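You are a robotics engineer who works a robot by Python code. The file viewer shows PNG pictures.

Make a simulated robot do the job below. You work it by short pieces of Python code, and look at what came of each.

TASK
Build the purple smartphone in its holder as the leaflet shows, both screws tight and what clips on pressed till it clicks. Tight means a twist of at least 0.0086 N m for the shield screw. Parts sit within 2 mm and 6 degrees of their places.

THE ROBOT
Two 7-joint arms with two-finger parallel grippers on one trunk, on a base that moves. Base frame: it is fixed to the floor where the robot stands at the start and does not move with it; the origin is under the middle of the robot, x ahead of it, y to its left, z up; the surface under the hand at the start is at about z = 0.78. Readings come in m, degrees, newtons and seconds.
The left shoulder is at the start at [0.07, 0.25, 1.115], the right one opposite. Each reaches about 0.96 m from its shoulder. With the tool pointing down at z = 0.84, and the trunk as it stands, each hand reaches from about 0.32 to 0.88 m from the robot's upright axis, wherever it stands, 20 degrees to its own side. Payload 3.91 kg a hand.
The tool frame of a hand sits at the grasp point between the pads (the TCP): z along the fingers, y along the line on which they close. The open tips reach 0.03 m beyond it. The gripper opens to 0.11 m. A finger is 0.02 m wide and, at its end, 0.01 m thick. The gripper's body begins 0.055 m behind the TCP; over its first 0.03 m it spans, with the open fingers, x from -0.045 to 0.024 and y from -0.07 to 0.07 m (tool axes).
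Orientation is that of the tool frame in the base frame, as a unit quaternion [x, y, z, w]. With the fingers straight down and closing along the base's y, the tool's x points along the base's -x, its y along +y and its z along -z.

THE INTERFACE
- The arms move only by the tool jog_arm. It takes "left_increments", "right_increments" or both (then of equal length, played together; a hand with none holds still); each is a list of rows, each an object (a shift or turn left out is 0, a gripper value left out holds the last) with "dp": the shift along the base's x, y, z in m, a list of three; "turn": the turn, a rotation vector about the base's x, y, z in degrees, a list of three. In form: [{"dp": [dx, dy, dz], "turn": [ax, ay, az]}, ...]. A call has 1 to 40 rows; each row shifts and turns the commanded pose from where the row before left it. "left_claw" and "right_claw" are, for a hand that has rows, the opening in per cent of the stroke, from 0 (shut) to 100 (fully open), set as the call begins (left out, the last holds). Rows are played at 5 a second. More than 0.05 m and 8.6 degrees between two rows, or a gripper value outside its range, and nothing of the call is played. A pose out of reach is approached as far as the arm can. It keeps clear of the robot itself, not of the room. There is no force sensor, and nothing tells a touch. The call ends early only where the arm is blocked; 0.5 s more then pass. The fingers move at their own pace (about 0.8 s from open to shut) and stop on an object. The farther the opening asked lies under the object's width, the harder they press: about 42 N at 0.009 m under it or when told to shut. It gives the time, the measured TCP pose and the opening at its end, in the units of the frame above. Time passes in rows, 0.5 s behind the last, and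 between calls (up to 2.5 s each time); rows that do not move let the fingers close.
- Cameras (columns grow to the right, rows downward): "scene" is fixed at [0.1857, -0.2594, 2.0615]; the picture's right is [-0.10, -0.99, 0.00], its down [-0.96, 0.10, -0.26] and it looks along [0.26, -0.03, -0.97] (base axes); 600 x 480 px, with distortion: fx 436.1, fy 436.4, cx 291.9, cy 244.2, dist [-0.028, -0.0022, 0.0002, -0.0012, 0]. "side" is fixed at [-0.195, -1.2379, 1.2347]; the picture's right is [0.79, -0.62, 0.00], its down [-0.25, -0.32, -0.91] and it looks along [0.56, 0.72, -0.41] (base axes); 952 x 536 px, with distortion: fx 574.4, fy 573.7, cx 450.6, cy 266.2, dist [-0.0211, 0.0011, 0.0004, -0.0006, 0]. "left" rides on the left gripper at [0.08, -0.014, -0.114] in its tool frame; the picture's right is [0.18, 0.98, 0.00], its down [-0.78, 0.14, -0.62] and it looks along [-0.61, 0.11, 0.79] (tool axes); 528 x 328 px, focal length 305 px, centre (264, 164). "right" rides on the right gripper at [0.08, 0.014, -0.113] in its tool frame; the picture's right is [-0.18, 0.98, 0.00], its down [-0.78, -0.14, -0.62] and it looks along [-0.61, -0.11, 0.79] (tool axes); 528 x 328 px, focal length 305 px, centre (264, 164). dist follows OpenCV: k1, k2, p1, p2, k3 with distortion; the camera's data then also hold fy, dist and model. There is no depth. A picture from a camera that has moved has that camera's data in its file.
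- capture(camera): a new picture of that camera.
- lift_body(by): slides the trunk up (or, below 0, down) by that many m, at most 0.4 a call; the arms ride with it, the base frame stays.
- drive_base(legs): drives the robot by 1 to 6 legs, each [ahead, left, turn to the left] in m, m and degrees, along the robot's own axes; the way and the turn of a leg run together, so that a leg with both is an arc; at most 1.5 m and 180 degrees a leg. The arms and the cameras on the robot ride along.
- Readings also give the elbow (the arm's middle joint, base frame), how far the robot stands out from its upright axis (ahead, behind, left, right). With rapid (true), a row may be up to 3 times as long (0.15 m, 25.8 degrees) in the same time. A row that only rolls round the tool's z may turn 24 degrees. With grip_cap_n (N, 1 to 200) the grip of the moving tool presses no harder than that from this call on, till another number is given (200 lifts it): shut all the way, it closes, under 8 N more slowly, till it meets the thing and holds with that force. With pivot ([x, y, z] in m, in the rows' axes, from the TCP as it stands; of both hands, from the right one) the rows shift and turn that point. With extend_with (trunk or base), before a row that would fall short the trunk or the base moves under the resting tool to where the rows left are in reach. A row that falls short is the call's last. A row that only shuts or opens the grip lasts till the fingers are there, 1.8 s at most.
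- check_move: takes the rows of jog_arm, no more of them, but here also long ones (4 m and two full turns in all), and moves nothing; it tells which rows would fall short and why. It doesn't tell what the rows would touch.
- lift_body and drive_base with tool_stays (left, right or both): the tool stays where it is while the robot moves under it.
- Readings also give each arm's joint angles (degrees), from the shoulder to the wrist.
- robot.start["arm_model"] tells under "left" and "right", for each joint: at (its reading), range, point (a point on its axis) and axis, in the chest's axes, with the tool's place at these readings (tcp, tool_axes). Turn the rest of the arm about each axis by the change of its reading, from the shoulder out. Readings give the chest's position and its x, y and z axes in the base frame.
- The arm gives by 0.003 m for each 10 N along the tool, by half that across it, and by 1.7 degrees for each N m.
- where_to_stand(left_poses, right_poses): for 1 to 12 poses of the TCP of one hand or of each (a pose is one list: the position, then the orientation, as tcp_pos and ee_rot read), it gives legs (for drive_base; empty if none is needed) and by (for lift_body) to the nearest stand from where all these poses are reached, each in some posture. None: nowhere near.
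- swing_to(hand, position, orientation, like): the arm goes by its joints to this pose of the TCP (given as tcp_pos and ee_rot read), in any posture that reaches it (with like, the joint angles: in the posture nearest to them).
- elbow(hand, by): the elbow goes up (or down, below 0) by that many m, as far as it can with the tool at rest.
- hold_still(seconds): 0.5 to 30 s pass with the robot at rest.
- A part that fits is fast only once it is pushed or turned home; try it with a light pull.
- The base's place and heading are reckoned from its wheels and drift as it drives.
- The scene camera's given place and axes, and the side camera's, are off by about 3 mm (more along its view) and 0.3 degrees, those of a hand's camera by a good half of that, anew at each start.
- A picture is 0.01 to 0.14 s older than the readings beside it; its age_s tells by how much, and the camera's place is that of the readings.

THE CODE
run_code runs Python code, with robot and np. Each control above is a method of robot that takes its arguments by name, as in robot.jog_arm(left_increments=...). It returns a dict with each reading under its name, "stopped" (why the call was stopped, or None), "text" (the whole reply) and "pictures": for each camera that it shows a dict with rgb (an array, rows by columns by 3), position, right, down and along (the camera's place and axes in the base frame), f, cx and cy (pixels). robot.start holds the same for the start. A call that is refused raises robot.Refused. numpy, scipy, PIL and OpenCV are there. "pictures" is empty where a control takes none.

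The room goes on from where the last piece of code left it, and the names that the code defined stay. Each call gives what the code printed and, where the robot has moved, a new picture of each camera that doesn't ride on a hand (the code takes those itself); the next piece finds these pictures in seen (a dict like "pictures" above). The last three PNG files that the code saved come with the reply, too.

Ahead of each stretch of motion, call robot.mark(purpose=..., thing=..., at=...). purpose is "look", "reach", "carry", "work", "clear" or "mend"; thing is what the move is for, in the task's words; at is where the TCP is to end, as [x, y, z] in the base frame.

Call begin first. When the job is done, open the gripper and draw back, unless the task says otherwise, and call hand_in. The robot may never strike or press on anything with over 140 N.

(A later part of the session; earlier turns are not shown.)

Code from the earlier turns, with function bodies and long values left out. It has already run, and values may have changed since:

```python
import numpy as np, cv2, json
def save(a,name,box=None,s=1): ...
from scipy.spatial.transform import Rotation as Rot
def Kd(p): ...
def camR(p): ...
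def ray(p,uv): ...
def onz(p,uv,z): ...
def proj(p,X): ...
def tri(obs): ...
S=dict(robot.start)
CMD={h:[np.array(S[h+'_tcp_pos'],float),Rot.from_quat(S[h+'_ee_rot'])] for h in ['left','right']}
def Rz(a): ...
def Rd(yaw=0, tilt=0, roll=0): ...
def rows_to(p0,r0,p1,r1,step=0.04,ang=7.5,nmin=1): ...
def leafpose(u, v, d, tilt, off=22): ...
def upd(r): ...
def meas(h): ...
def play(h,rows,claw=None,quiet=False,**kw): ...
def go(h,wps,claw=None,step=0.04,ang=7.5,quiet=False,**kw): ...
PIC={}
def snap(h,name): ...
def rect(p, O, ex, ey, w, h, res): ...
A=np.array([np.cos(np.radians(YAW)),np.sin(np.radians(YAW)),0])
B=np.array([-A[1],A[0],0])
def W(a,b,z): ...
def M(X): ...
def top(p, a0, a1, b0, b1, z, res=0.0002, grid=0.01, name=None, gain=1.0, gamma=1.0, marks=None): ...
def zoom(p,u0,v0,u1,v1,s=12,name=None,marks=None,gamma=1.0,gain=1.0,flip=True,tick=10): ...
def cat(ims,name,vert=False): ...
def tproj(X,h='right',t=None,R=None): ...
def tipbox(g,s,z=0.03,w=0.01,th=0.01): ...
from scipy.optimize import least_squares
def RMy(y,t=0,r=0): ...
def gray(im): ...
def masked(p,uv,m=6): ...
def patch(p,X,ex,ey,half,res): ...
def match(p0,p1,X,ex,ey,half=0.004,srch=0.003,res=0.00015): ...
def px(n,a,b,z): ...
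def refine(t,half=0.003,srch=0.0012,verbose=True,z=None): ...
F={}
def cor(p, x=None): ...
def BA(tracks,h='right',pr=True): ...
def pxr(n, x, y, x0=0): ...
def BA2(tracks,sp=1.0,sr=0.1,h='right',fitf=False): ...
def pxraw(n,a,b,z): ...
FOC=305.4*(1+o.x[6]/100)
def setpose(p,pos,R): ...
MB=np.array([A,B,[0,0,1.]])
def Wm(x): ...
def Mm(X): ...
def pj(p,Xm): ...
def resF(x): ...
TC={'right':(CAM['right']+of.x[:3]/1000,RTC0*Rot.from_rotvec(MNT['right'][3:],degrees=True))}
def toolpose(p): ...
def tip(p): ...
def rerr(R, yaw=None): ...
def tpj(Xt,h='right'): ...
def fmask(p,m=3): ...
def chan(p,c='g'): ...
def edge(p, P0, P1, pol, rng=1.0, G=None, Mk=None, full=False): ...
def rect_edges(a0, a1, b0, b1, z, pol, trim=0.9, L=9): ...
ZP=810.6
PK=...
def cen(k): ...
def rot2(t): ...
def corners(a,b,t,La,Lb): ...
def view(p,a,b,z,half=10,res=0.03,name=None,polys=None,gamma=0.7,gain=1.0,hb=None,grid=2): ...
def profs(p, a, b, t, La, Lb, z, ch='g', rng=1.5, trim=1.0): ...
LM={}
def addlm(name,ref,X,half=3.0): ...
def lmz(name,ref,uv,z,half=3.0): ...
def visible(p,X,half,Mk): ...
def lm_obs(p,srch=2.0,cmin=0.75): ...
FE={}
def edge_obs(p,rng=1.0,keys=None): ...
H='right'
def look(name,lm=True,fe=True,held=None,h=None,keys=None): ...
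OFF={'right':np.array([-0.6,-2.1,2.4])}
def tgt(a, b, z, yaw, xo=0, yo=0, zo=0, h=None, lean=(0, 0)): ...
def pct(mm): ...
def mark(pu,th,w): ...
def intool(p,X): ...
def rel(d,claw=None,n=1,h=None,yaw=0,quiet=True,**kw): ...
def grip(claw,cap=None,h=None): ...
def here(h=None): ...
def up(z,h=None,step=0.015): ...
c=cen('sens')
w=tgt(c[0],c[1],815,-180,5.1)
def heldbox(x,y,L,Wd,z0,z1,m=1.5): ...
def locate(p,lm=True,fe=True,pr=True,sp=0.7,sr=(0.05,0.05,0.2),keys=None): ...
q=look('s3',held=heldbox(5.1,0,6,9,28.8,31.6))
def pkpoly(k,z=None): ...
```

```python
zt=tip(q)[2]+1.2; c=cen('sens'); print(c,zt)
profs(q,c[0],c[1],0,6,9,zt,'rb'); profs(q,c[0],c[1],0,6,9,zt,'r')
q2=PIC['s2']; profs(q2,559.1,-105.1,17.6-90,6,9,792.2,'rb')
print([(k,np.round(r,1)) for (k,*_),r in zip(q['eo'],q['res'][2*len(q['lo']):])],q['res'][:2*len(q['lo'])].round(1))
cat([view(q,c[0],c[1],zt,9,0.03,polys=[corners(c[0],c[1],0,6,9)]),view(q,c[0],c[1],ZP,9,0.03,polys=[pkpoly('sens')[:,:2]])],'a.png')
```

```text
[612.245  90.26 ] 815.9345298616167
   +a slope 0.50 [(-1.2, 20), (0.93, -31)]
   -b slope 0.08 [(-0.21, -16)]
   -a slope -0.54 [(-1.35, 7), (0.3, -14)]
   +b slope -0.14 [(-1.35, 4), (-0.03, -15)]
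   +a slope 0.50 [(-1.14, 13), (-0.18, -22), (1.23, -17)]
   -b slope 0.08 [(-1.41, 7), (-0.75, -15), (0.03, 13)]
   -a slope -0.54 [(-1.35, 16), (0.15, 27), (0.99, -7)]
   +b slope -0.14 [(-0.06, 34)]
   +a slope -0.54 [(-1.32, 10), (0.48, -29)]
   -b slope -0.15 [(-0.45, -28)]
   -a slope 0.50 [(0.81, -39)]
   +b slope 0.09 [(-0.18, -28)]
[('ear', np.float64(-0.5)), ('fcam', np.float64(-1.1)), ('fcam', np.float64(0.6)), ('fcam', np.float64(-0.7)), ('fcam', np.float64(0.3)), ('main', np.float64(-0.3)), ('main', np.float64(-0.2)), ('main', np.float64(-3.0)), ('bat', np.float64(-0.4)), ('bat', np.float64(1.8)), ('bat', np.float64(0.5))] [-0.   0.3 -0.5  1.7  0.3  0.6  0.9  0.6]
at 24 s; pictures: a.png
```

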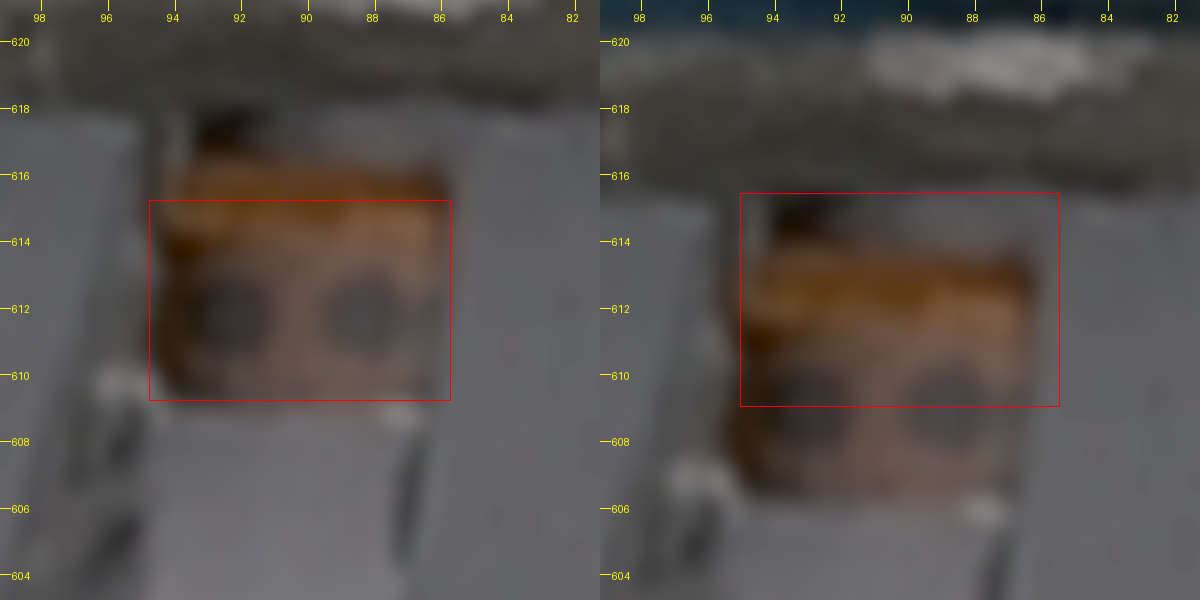

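```python
rel([0.3,-0.1,-2.2],n=2)
q=look('s4',held=heldbox(5.1,0,6,9,28.8,31.6))
zt=tip(q)[2]+1.2
profs(q,c[0],c[1],0,6,9,zt,'rb'); profs(q,c[0],c[1],0,6,9,zt,'r')
cat([view(q,c[0],c[1],zt,9,0.03,polys=[corners(c[0],c[1],0,6,9)]),view(q,c[0],c[1],ZP,9,0.03,polys=[pkpoly('sens')[:,:2]])],'a.png')
```

```text
located: shift [ 0.15 -0.74 -0.08] rot [-0.01 -0.   -0.05] sd [0.38 0.26 0.6 ] lm [] edges 4 med res 0.7
  s4 tip [610.62  89.49 812.4 ] yaw,lean [179.82  -0.33   0.01] tip-cmd [ 2.58 -2.77  2.  ] cmd yaw [-180.    0.   -0.]
   +a slope 0.53 [(-0.96, -7), (1.26, 13)]
   -b slope 0.09 [(0.03, -9)]
   -a slope -0.57 [(-1.32, -2)]
   +b slope -0.15 [(-1.05, -6), (1.29, -2)]
   +a slope 0.53 [(-0.99, -16), (1.05, 19)]
   -b slope 0.09 [(-0.3, -38)]
   -a slope -0.57 [(-1.38, -49)]
   +b slope -0.15 [(-1.38, -9), (-0.51, 22), (0.81, -16), (1.38, 7)]
at 25 s; pictures: scene, side, a.png
```

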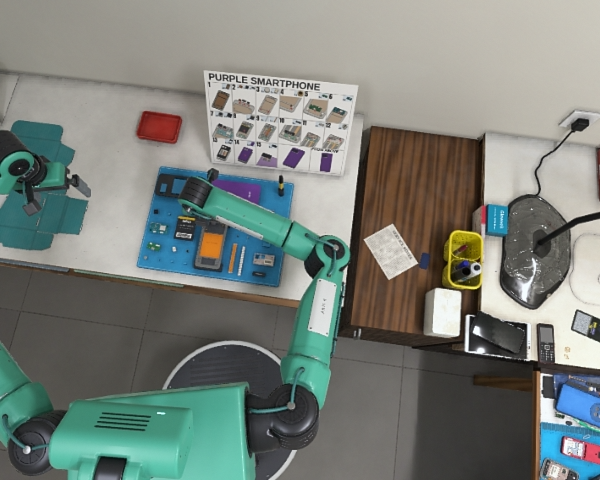

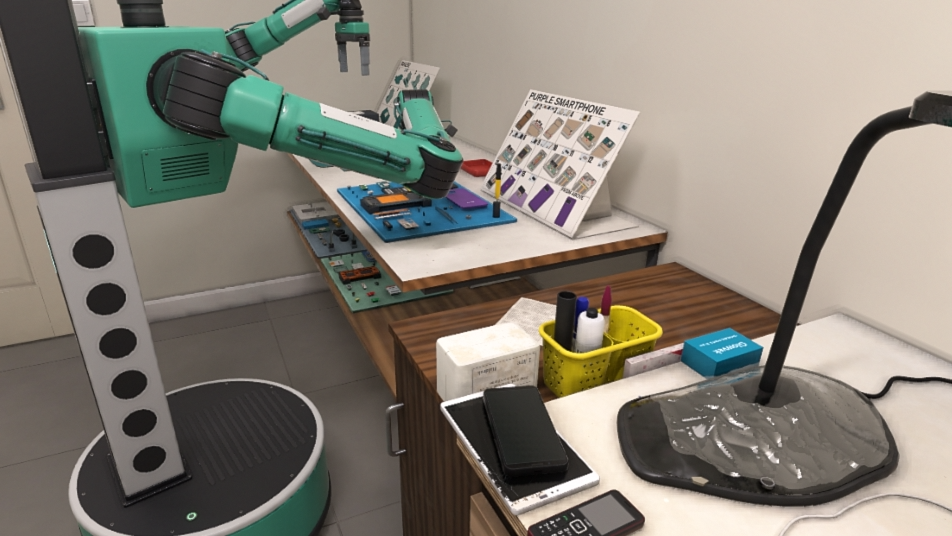

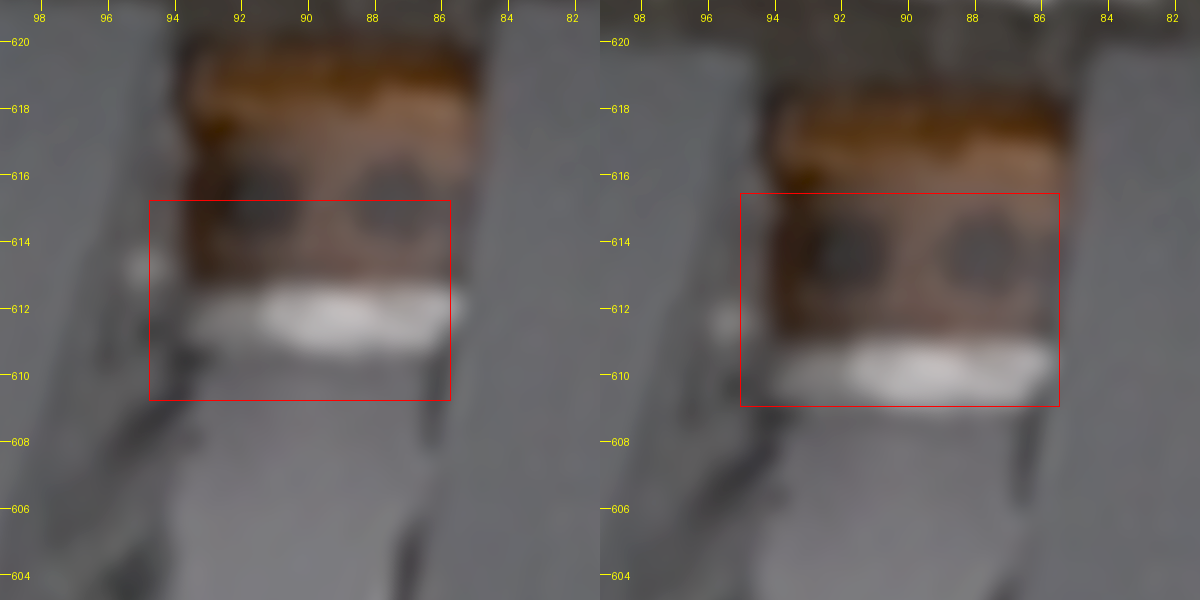

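```python
OFF['right']=np.array([-0.55,-2.0,2.3]); LEAN={'right':np.zeros(3)}
def prior(p):
    h=p['hand']; t,Rc=TC[h]; x,R=p['cmd']; tp=x+R.apply([0,0,0.03])+Wm(p.get('off',OFF[h]))
    return tp+R.apply(t-[0,0,0.03]),(R*Rc).as_matrix(),tp
def locate(p,lm=True,fe=True,pr=True,sp=0.5,sr=(0.2,0.2,0.2),keys=None,d0=(0,0,0)):
    pos0,R0_,tp=prior(p); p['f']=FOC; x=np.zeros(6); x[:3]=d0; sr=np.array(sr)
    def pose(x):
        dR=Rot.from_rotvec(x[3:]@MB,degrees=True); return tp+Wm(x[:3])+dR.apply(pos0-tp),dR.as_matrix()@R0_
    setpose(p,*pose(x))
    for it,rng in enumerate((1.3,0.8,0.5) if fe else (1,1)):
        lo=lm_obs(p) if lm else []; eo=edge_obs(p,rng,keys) if fe else []
        def f(x):
            pos,R=pose(x); pos=Mm(pos); R=MB@R; r=[]
            def back(uv,z): v=R@np.r_[(uv-[264,164])/FOC,1]; return pos+v*(z-pos[2])/v[2]
            for k,X,uv,c in lo: r+=list((back(uv,X[2])-X)[:2]/(0.3 if len(eo)>8 else 0.15))
            for k,c,n,uv,g in eo: r.append((back(uv,c[2])-c)@n/0.08)
            return np.r_[r,(x[:3]-d0)/sp,x[3:]/sr]
        x=least_squares(f,x,loss='soft_l1').x
        o=least_squares(f,x,loss='cauchy',f_scale=2); x=o.x
        setpose(p,*pose(x))
    sd_=np.sqrt(np.diag(np.linalg.inv(o.jac.T@o.jac))); p['res']=o.fun; p['lo']=lo; p['eo']=eo
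    if pr: print(' located: shift',x[:3].round(2),'rot',x[3:].round(2),'sd',sd_[:3].round(2),'lm',[k for k,*_ in lo],'edges',len(eo),'med res',np.median(np.abs(o.fun[:-6])).round(2) if len(o.fun)>6 else None)
    return p
def rep(name):
    p=PIC[name]; t=tip(p); c=Mm(p['cmd'][0]+p['cmd'][1].apply([0,0,0.03])); p['d']=t-c
    rd=tip(cor(p)); print(' ',name,'tip',t.round(2),'yaw,lean',rerr(toolpose(p)[1]).round(2),'tip-cmd',(t-c).round(2),'reading-tip',(rd-t).round(1))
def look(name,lm=True,fe=True,held=None,h=None,keys=None,**kw):
    h=h or H; p=snap(h,name); p['held']=held; p['raw']=(np.array(p['position'],float),camR(p)); p['off']=OFF[h].copy(); locate(p,lm,fe,keys=keys,**kw); rep(name)
    return p
for n in ['s3','s4']: locate(PIC[n]); rep(n)
q=PIC['s4']; zt=tip(q)[2]+1.2
profs(q,c[0],c[1],0,6,9,zt,'rb'); profs(q,c[0],c[1],0,6,9,zt,'r')
cat([view(q,c[0],c[1],zt,9,0.03,polys=[corners(c[0],c[1],0,6,9)]),view(q,c[0],c[1],ZP,9,0.03,polys=[pkpoly('sens')[:,:2]])],'a.png')
```

```text
located: shift [ 0.03  0.01 -0.17] rot [-0.03 -0.04  0.  ] sd [0.16 0.05 0.28] lm ['sh2', 'scr2', 'lens1', 'lens2'] edges 11 med res 0.45
  s3 tip [607.23  90.37 814.73] yaw,lean [-180.      0.04   -0.03] tip-cmd [-0.52 -1.99  2.13] reading-tip [ 0.7  1.4 -0.5]
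 located: shift [ 0.04 -0.75 -0.33] rot [-0.04 -0.   -0.02] sd [0.16 0.05 0.29] lm ['sh2', 'scr2', 'scr3', 'lens1', 'lens2'] edges 11 med res 0.51
  s4 tip [607.53  89.51 812.37] yaw,lean [179.98   0.    -0.04] tip-cmd [-0.51 -2.75  1.97] reading-tip [2.9 0.7 0.1]
   +a slope 0.50 [(-1.05, 16), (1.14, -23)]
   -b slope 0.09 [(-1.02, 5), (0.57, -16)]
   -a slope -0.54 [(-1.41, 3), (-0.18, -11)]
   +b slope -0.15 [(-0.9, -15)]
   +a slope 0.50 [(-0.78, 9), (0.15, -27), (1.2, -17)]
   -b slope 0.09 [(-0.9, 15), (0.06, -12), (0.9, 12)]
   -a slope -0.54 [(-0.18, 79), (1.32, -61)]
   +b slope -0.15 [(-0.93, 38), (1.26, 11)]
at 25 s; pictures: a.png
```

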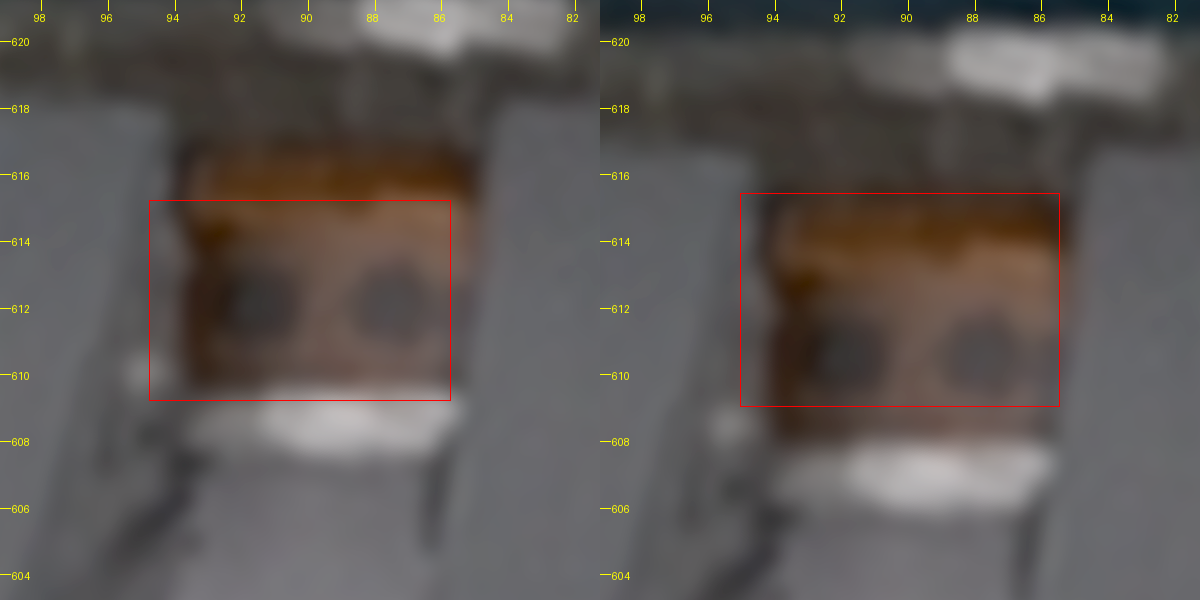

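```python
OFF['right']=PIC['s4']['d'].copy()
rel([0.0,0.75,0])
q=look('s5',held=heldbox(5.1,0,6,9,28.8,31.6))
zt=tip(q)[2]+1.2
profs(q,c[0],c[1],0,6,9,zt,'rb')
cat([view(q,c[0],c[1],zt,9,0.03,polys=[corners(c[0],c[1],0,6,9)]),view(q,c[0],c[1],ZP,9,0.03,polys=[pkpoly('sens')[:,:2]])],'a.png')
```

```text
located: shift [ 0.06 -0.29  0.19] rot [-0.24  0.29 -0.01] sd [0.17 0.05 0.29] lm ['sh2', 'scr2', 'scr3', 'lens1', 'lens2'] edges 11 med res 0.56
  s5 tip [607.59  89.97 812.55] yaw,lean [179.99  -0.29  -0.24] tip-cmd [-0.45 -3.04  2.15] reading-tip [ 1.2  1.9 -0.4]
   +a slope 0.51 [(-1.08, 16), (1.2, -22)]
   -b slope 0.08 [(-1.35, 4), (0.15, -16)]
   -a slope -0.55 [(-0.21, -12)]
   +b slope -0.14 [(-0.39, -15)]
at 25 s; pictures: scene, side, a.png
```

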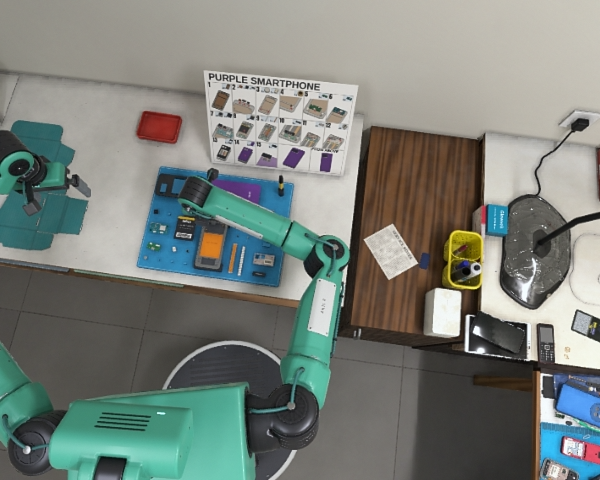

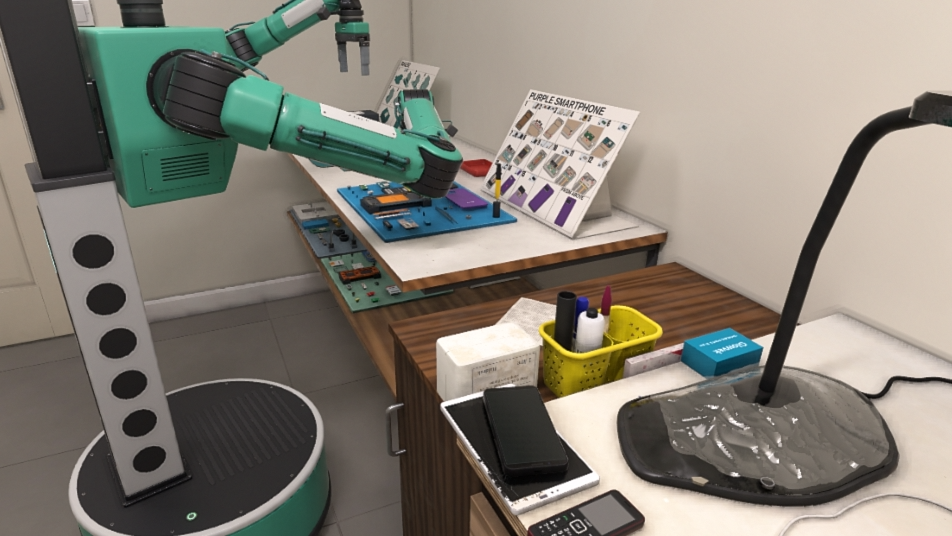

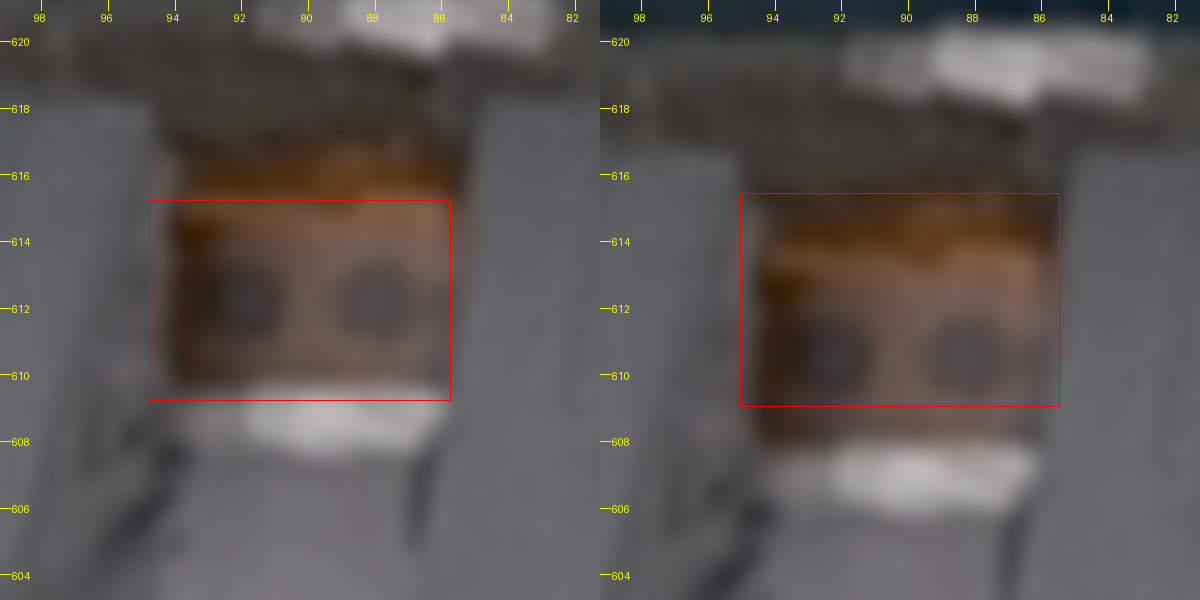

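```python
OFF['right']=PIC['s5']['d'].copy()
rel([0.0,0.25,-2.2],n=2)
q=look('s6',held=heldbox(5.1,0,6,9,28.8,31.6),d0=(0,0,0))
zt=tip(q)[2]+1.2
profs(q,c[0],c[1],0,6,9,zt,'rb')
cat([view(q,c[0],c[1],zt,9,0.03,polys=[corners(c[0],c[1],0,6,9)]),view(q,c[0],c[1],ZP,9,0.03,polys=[pkpoly('sens')[:,:2]])],'a.png')
cat([zoom(PIC['s5'],235,85,285,130,14,gamma=0.7),zoom(q,235,85,285,130,14,gamma=0.7)],'b.png')
```

```text
located: shift [0.09 0.32 0.48] rot [-0.3   0.24 -0.03] sd [0.18 0.06 0.3 ] lm ['sh2', 'scr2', 'scr3', 'lens1', 'lens2'] edges 10 med res 0.49
  s6 tip [607.68  90.54 810.83] yaw,lean [179.97  -0.24  -0.3 ] tip-cmd [-0.36 -2.72  2.63] reading-tip [ 0.5  2.4 -0.7]
   +a slope 0.51 [(-1.32, 11), (1.02, -17)]
   -b slope 0.07 [(-0.42, -17)]
   -a slope -0.55 [(-0.24, -12)]
   +b slope -0.14 [(-1.26, 8), (0.21, -16)]
at 26 s; pictures: scene, side, a.png, b.png
```

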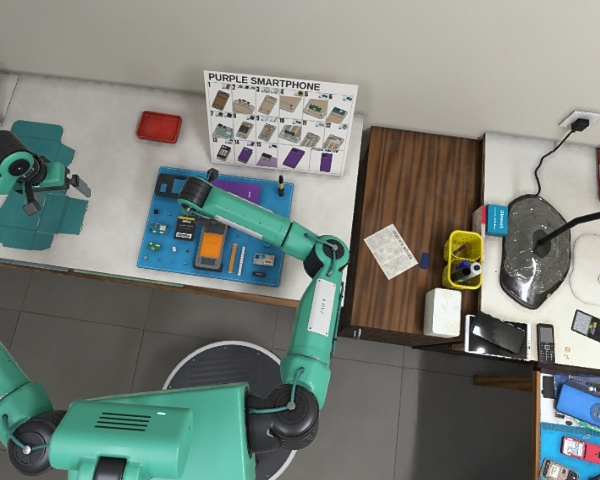

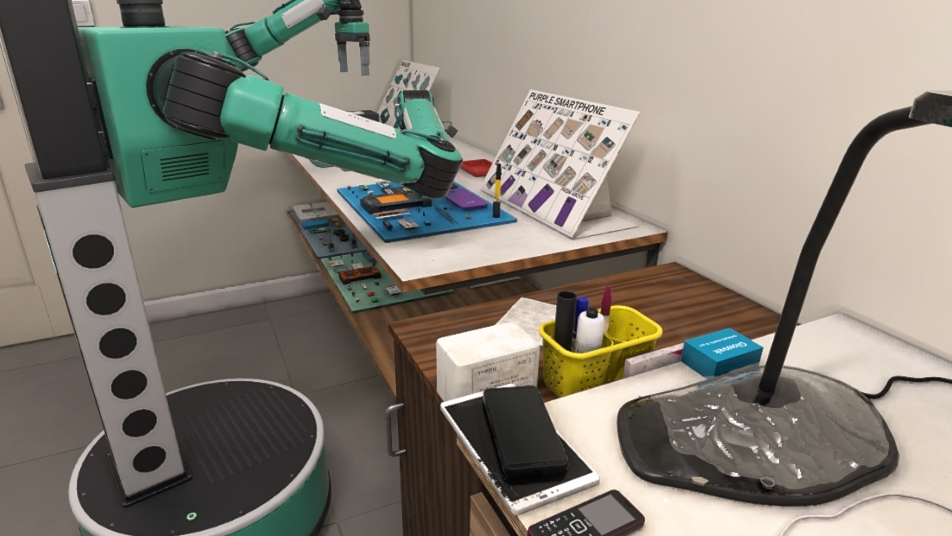

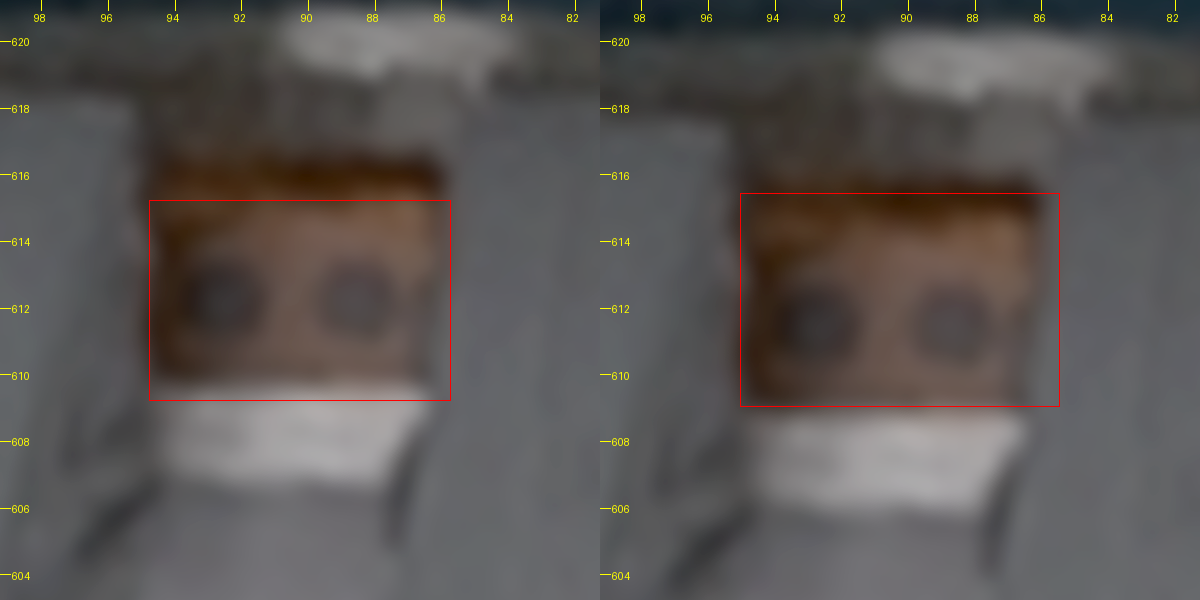

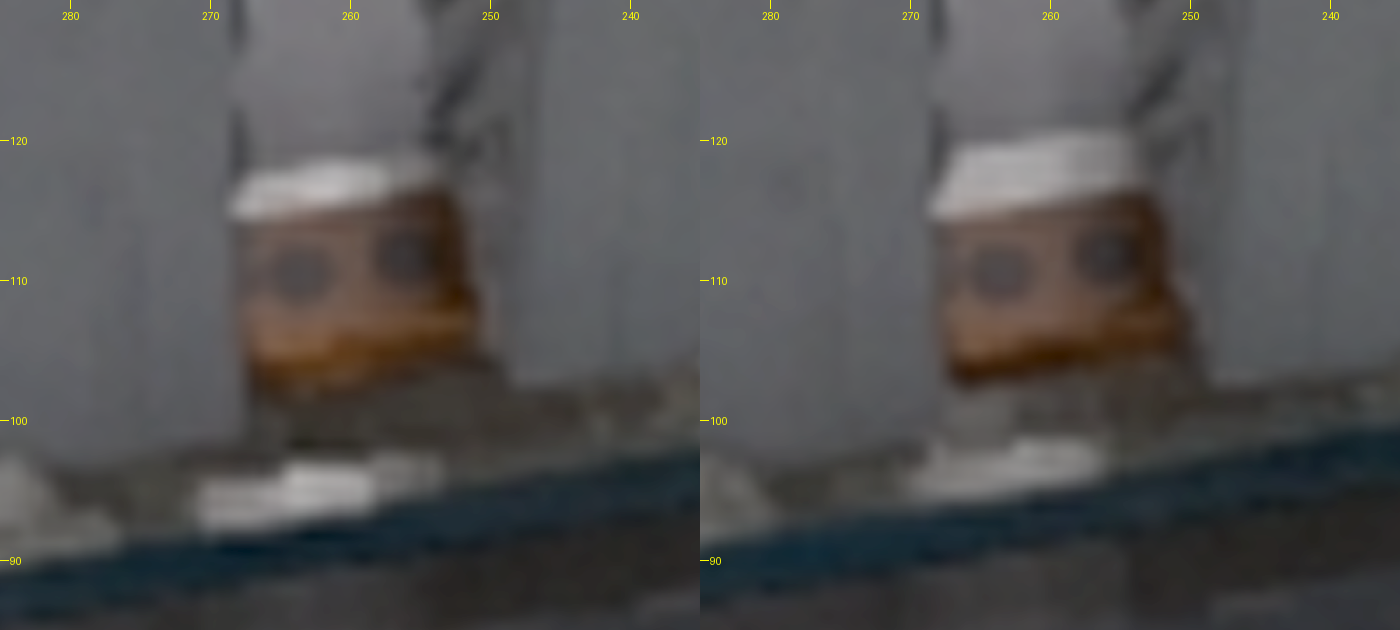

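```python
OFF['right']=np.array([-0.45,-2.6,2.3])
mark('clear','proximity sensor',up(822))
grip(13)
q=look('s7',held=heldbox(5.1,0,6,9,28.8,31.6))
cat([view(q,c[0],c[1],ZP,9,0.03,polys=[pkpoly('sens')[:,:2]]),zoom(q,235,85,285,128,14,gamma=0.7)],'a.png')
```

```text
gap 0.0145 t 26.6
 located: shift [-0.19 -0.37 -0.53] rot [-0.35  0.21  0.05] sd [0.16 0.05 0.28] lm ['sh2', 'scr2', 'scr3', 'lens1', 'lens2'] edges 5 med res 0.63
  s7 tip [607.4   90.29 809.97] yaw,lean [-179.94   -0.21   -0.35] tip-cmd [-0.64 -2.97  1.77] reading-tip [ 0.6  0.7 -0.2]
at 27 s; pictures: scene, side, a.png
```

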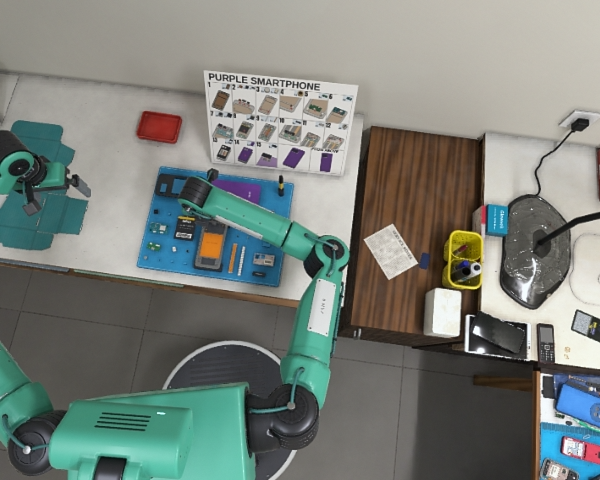

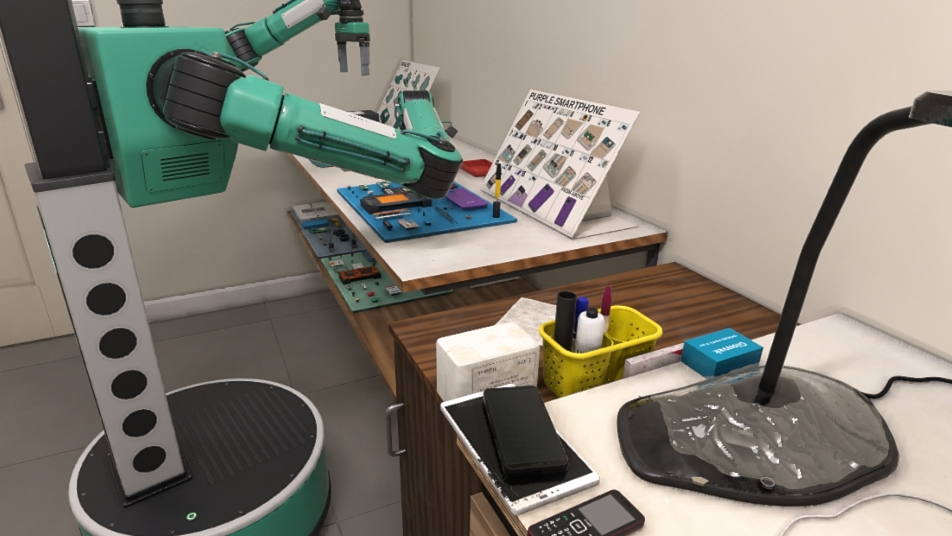

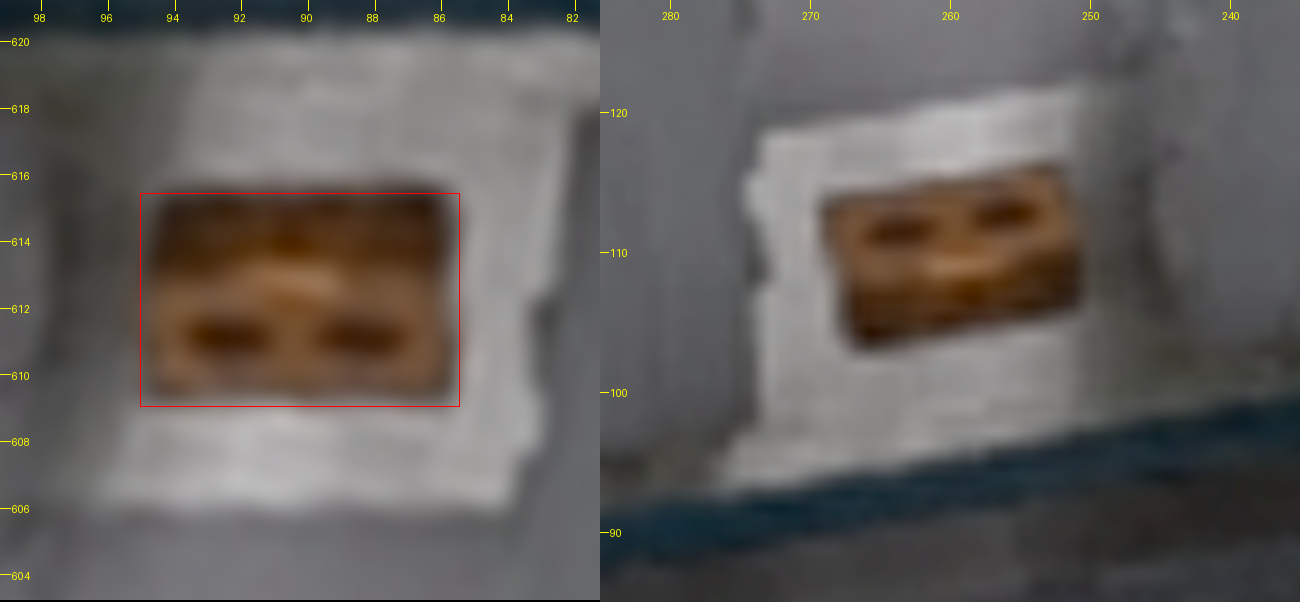

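```python
q=look('s8',held=heldbox(5.1,0,6,9,28.8,31.6))
cat([view(q,c[0],c[1],ZP,9,0.03,polys=[pkpoly('sens')[:,:2]]),zoom(q,235,85,285,128,14,gamma=0.7)],'a.png')
zoom(q,190,60,350,170,9,'b.png',[pj(q,pkpoly(k)) for k in PK],gamma=0.8)
```

```text
located: shift [-0.19 -0.38 -0.52] rot [-0.35  0.22  0.05] sd [0.16 0.05 0.28] lm ['sh2', 'scr2', 'scr3', 'lens1', 'lens2'] edges 5 med res 0.65
  s8 tip [607.41  90.28 809.98] yaw,lean [-179.95   -0.22   -0.35] tip-cmd [-0.64 -2.98  1.78] reading-tip [ 0.6  0.7 -0.2]
at 27 s; pictures: a.png, b.png
```

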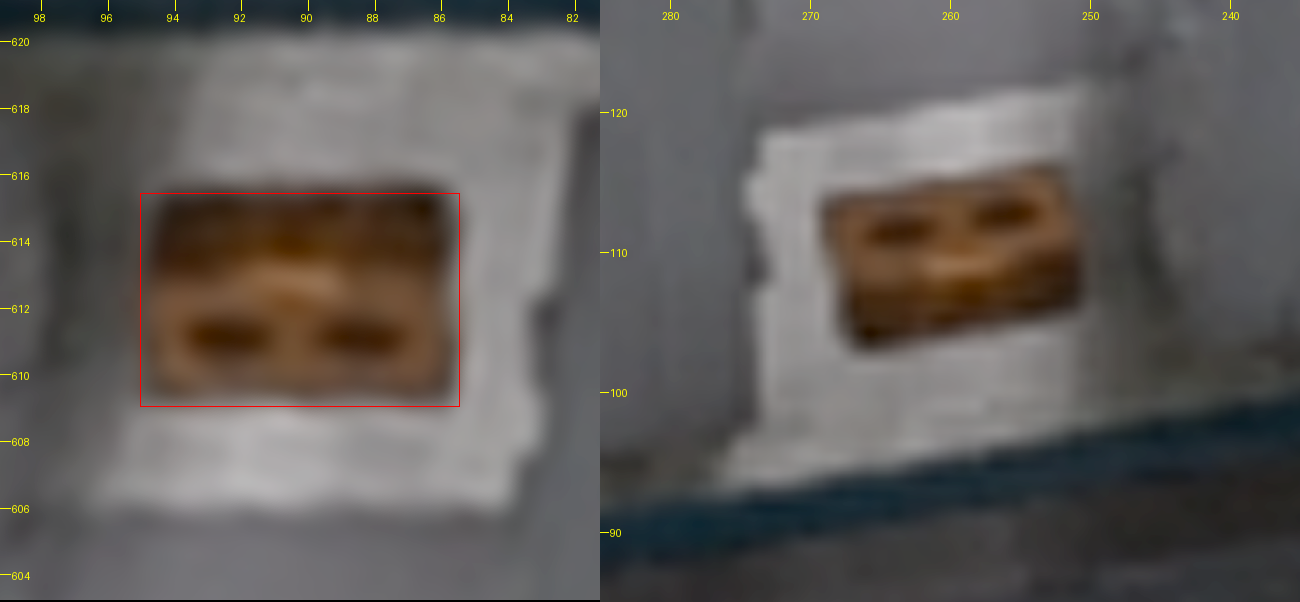

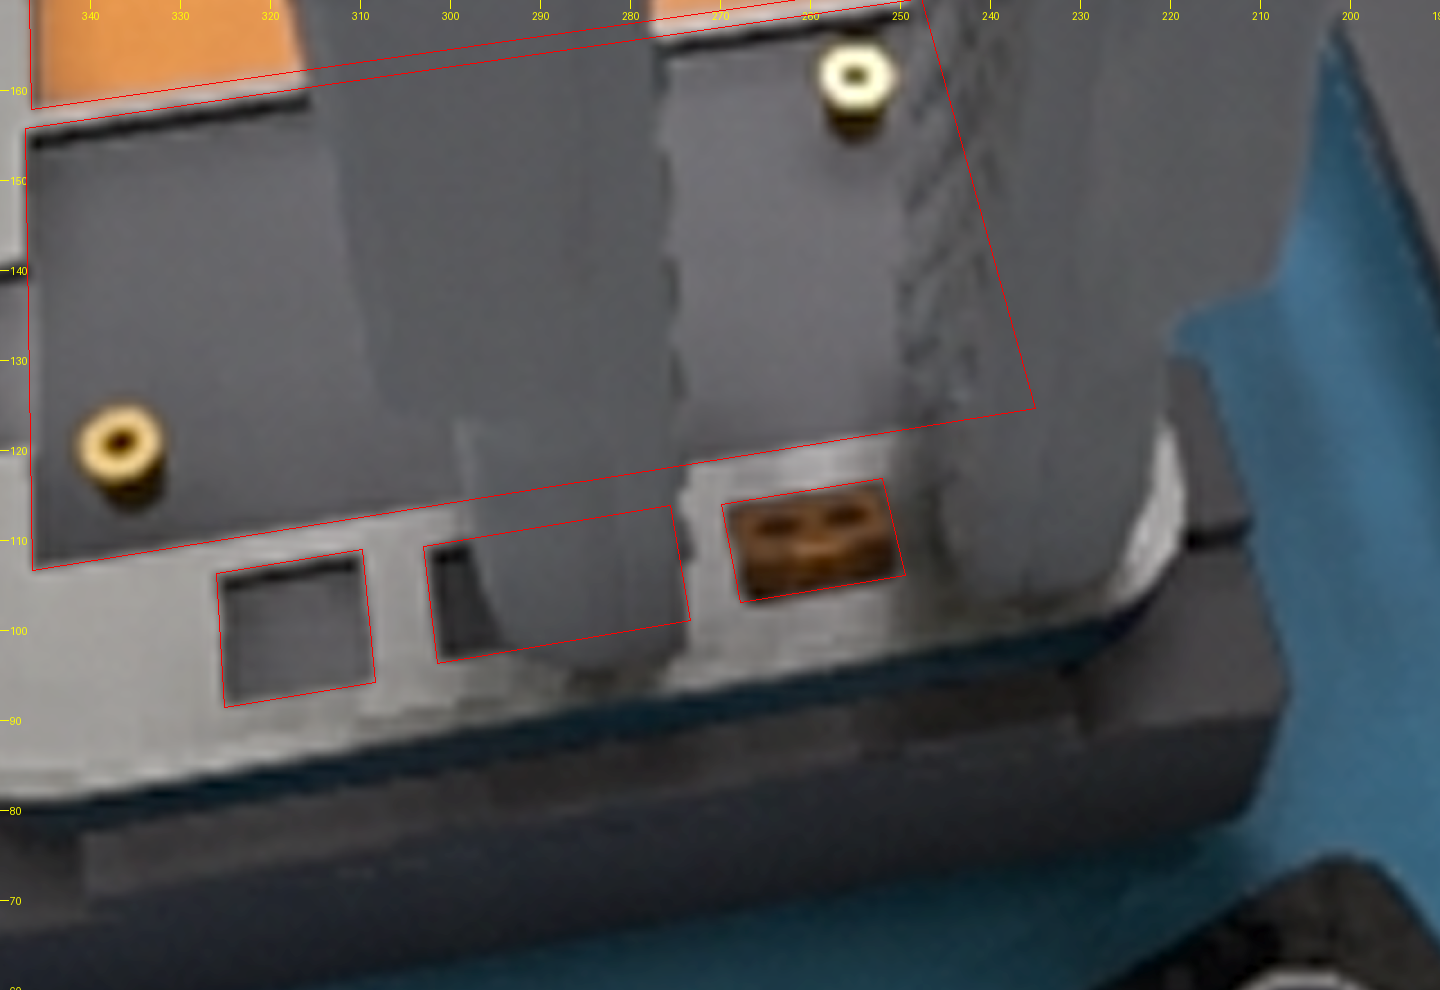

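```python
def path(ds,claw=None,h=None,**kw):
    h=h or H
    return play(h,[{'dp':Wm(d[:3]).tolist(),'turn':[0,0,d[3] if len(d)>3 else 0]} for d in ds],claw,True,**kw)
mark('mend','proximity sensor',up(809))
path([(-0.4,0,4.6)])
grip(0)
q=look('s9')
path([(0,0,-1.5),(0,0,-1.0),(-0.6,0,-0.3),(-0.3,0,-0.7)])
q=look('s10',sp=1.0)
cat([zoom(PIC['s9'],225,85,295,130,11,gamma=0.7),zoom(q,225,85,295,130,11,gamma=0.7)],'a.png')
```

```text
gap 0.0 t 28.1
 located: shift [-0.14 -0.03 -0.2 ] rot [-0.14  0.06 -0.  ] sd [0.16 0.05 0.28] lm ['sh2', 'scr2', 'scr3', 'lens1', 'lens2'] edges 14 med res 0.45
  s9 tip [607.06  90.63 814.9 ] yaw,lean [180.    -0.06  -0.14] tip-cmd [-0.59 -2.63  2.1 ] reading-tip [0.2 0.3 0.6]
 located: shift [ 0.21 -0.66  0.23] rot [-0.16  0.11  0.06] sd [0.17 0.05 0.31] lm ['sh2', 'scr2', 'scr3', 'lens1', 'lens2'] edges 14 med res 0.4
  s10 tip [606.51  90.   811.83] yaw,lean [-179.94   -0.11   -0.16] tip-cmd [-0.24 -3.26  2.53] reading-tip [ 0.2  1.4 -1.6]
at 29 s; pictures: scene, side, a.png
```

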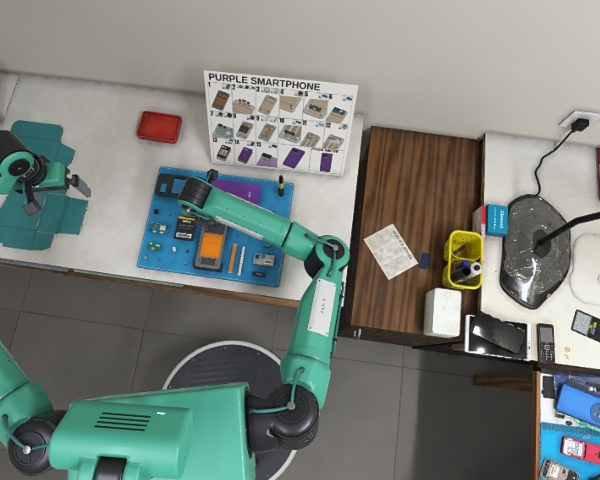

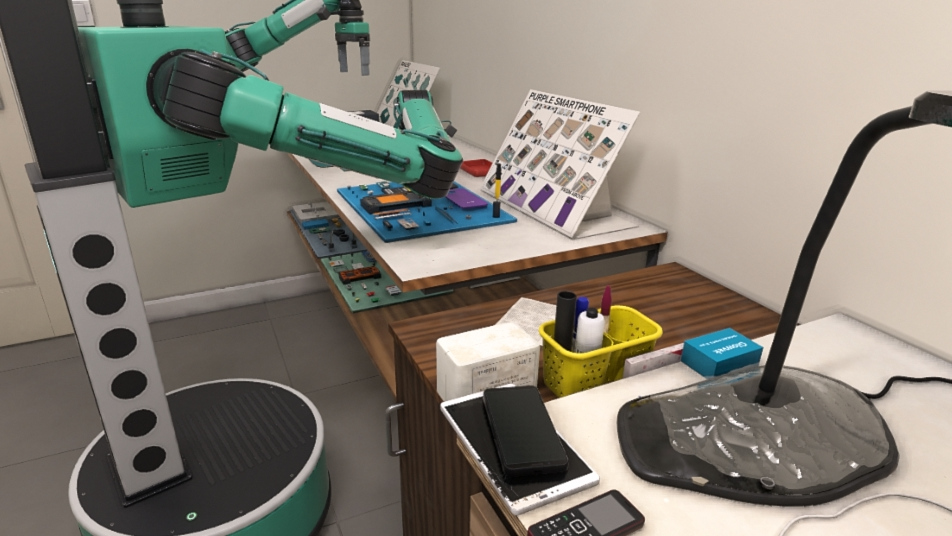

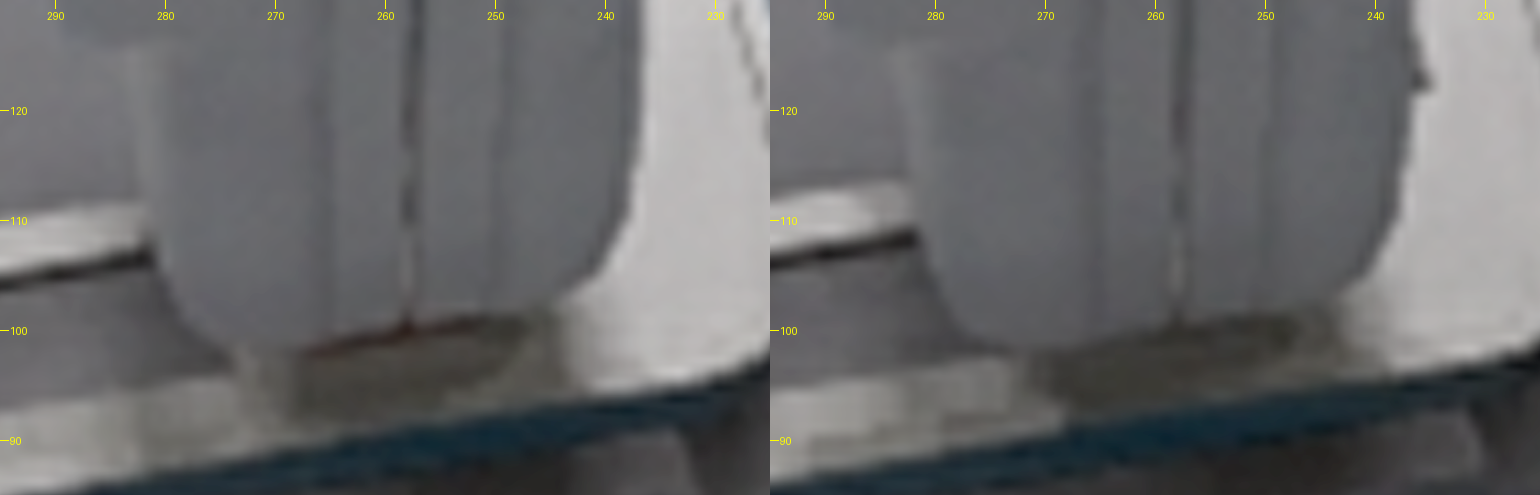

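```python
path([(0,0,-1.5),(0,0,-1.5)])
q=look('s11',sp=1.0,d0=(0,0,2.5))
mark('clear','proximity sensor',up(822))
path([(0,0,5),(0,0,6)])
path([(-4,0,2)],claw=pct(19))
q=look('s12')
cat([view(q,c[0],c[1],ZP,9,0.03,polys=[pkpoly('sens')[:,:2]]),zoom(q,235,60,290,103,14,gamma=0.7)],'a.png')
```

```text
located: shift [ 0.62 -0.11  2.24] rot [-0.11  0.06 -0.04] sd [0.18 0.05 0.31] lm ['sh2', 'scr2', 'scr3', 'lens1', 'lens2'] edges 14 med res 0.7
  s11 tip [606.92  90.55 810.84] yaw,lean [179.96  -0.06  -0.11] tip-cmd [ 0.17 -2.71  4.54] reading-tip [ 0.2  1.5 -0.7]
 located: shift [ 1.06  0.28 -0.19] rot [-0.24  0.06  0.02] sd [0.09 0.05 0.2 ] lm ['sh2', 'scr2', 'scr3', 'lens1', 'lens2'] edges 16 med res 0.44
  s12 tip [603.35  90.94 821.41] yaw,lean [-179.98   -0.06   -0.24] tip-cmd [ 0.61 -2.32  2.11] reading-tip [ 0.7  0.5 -1.4]
at 31 s; pictures: scene, side, a.png
```

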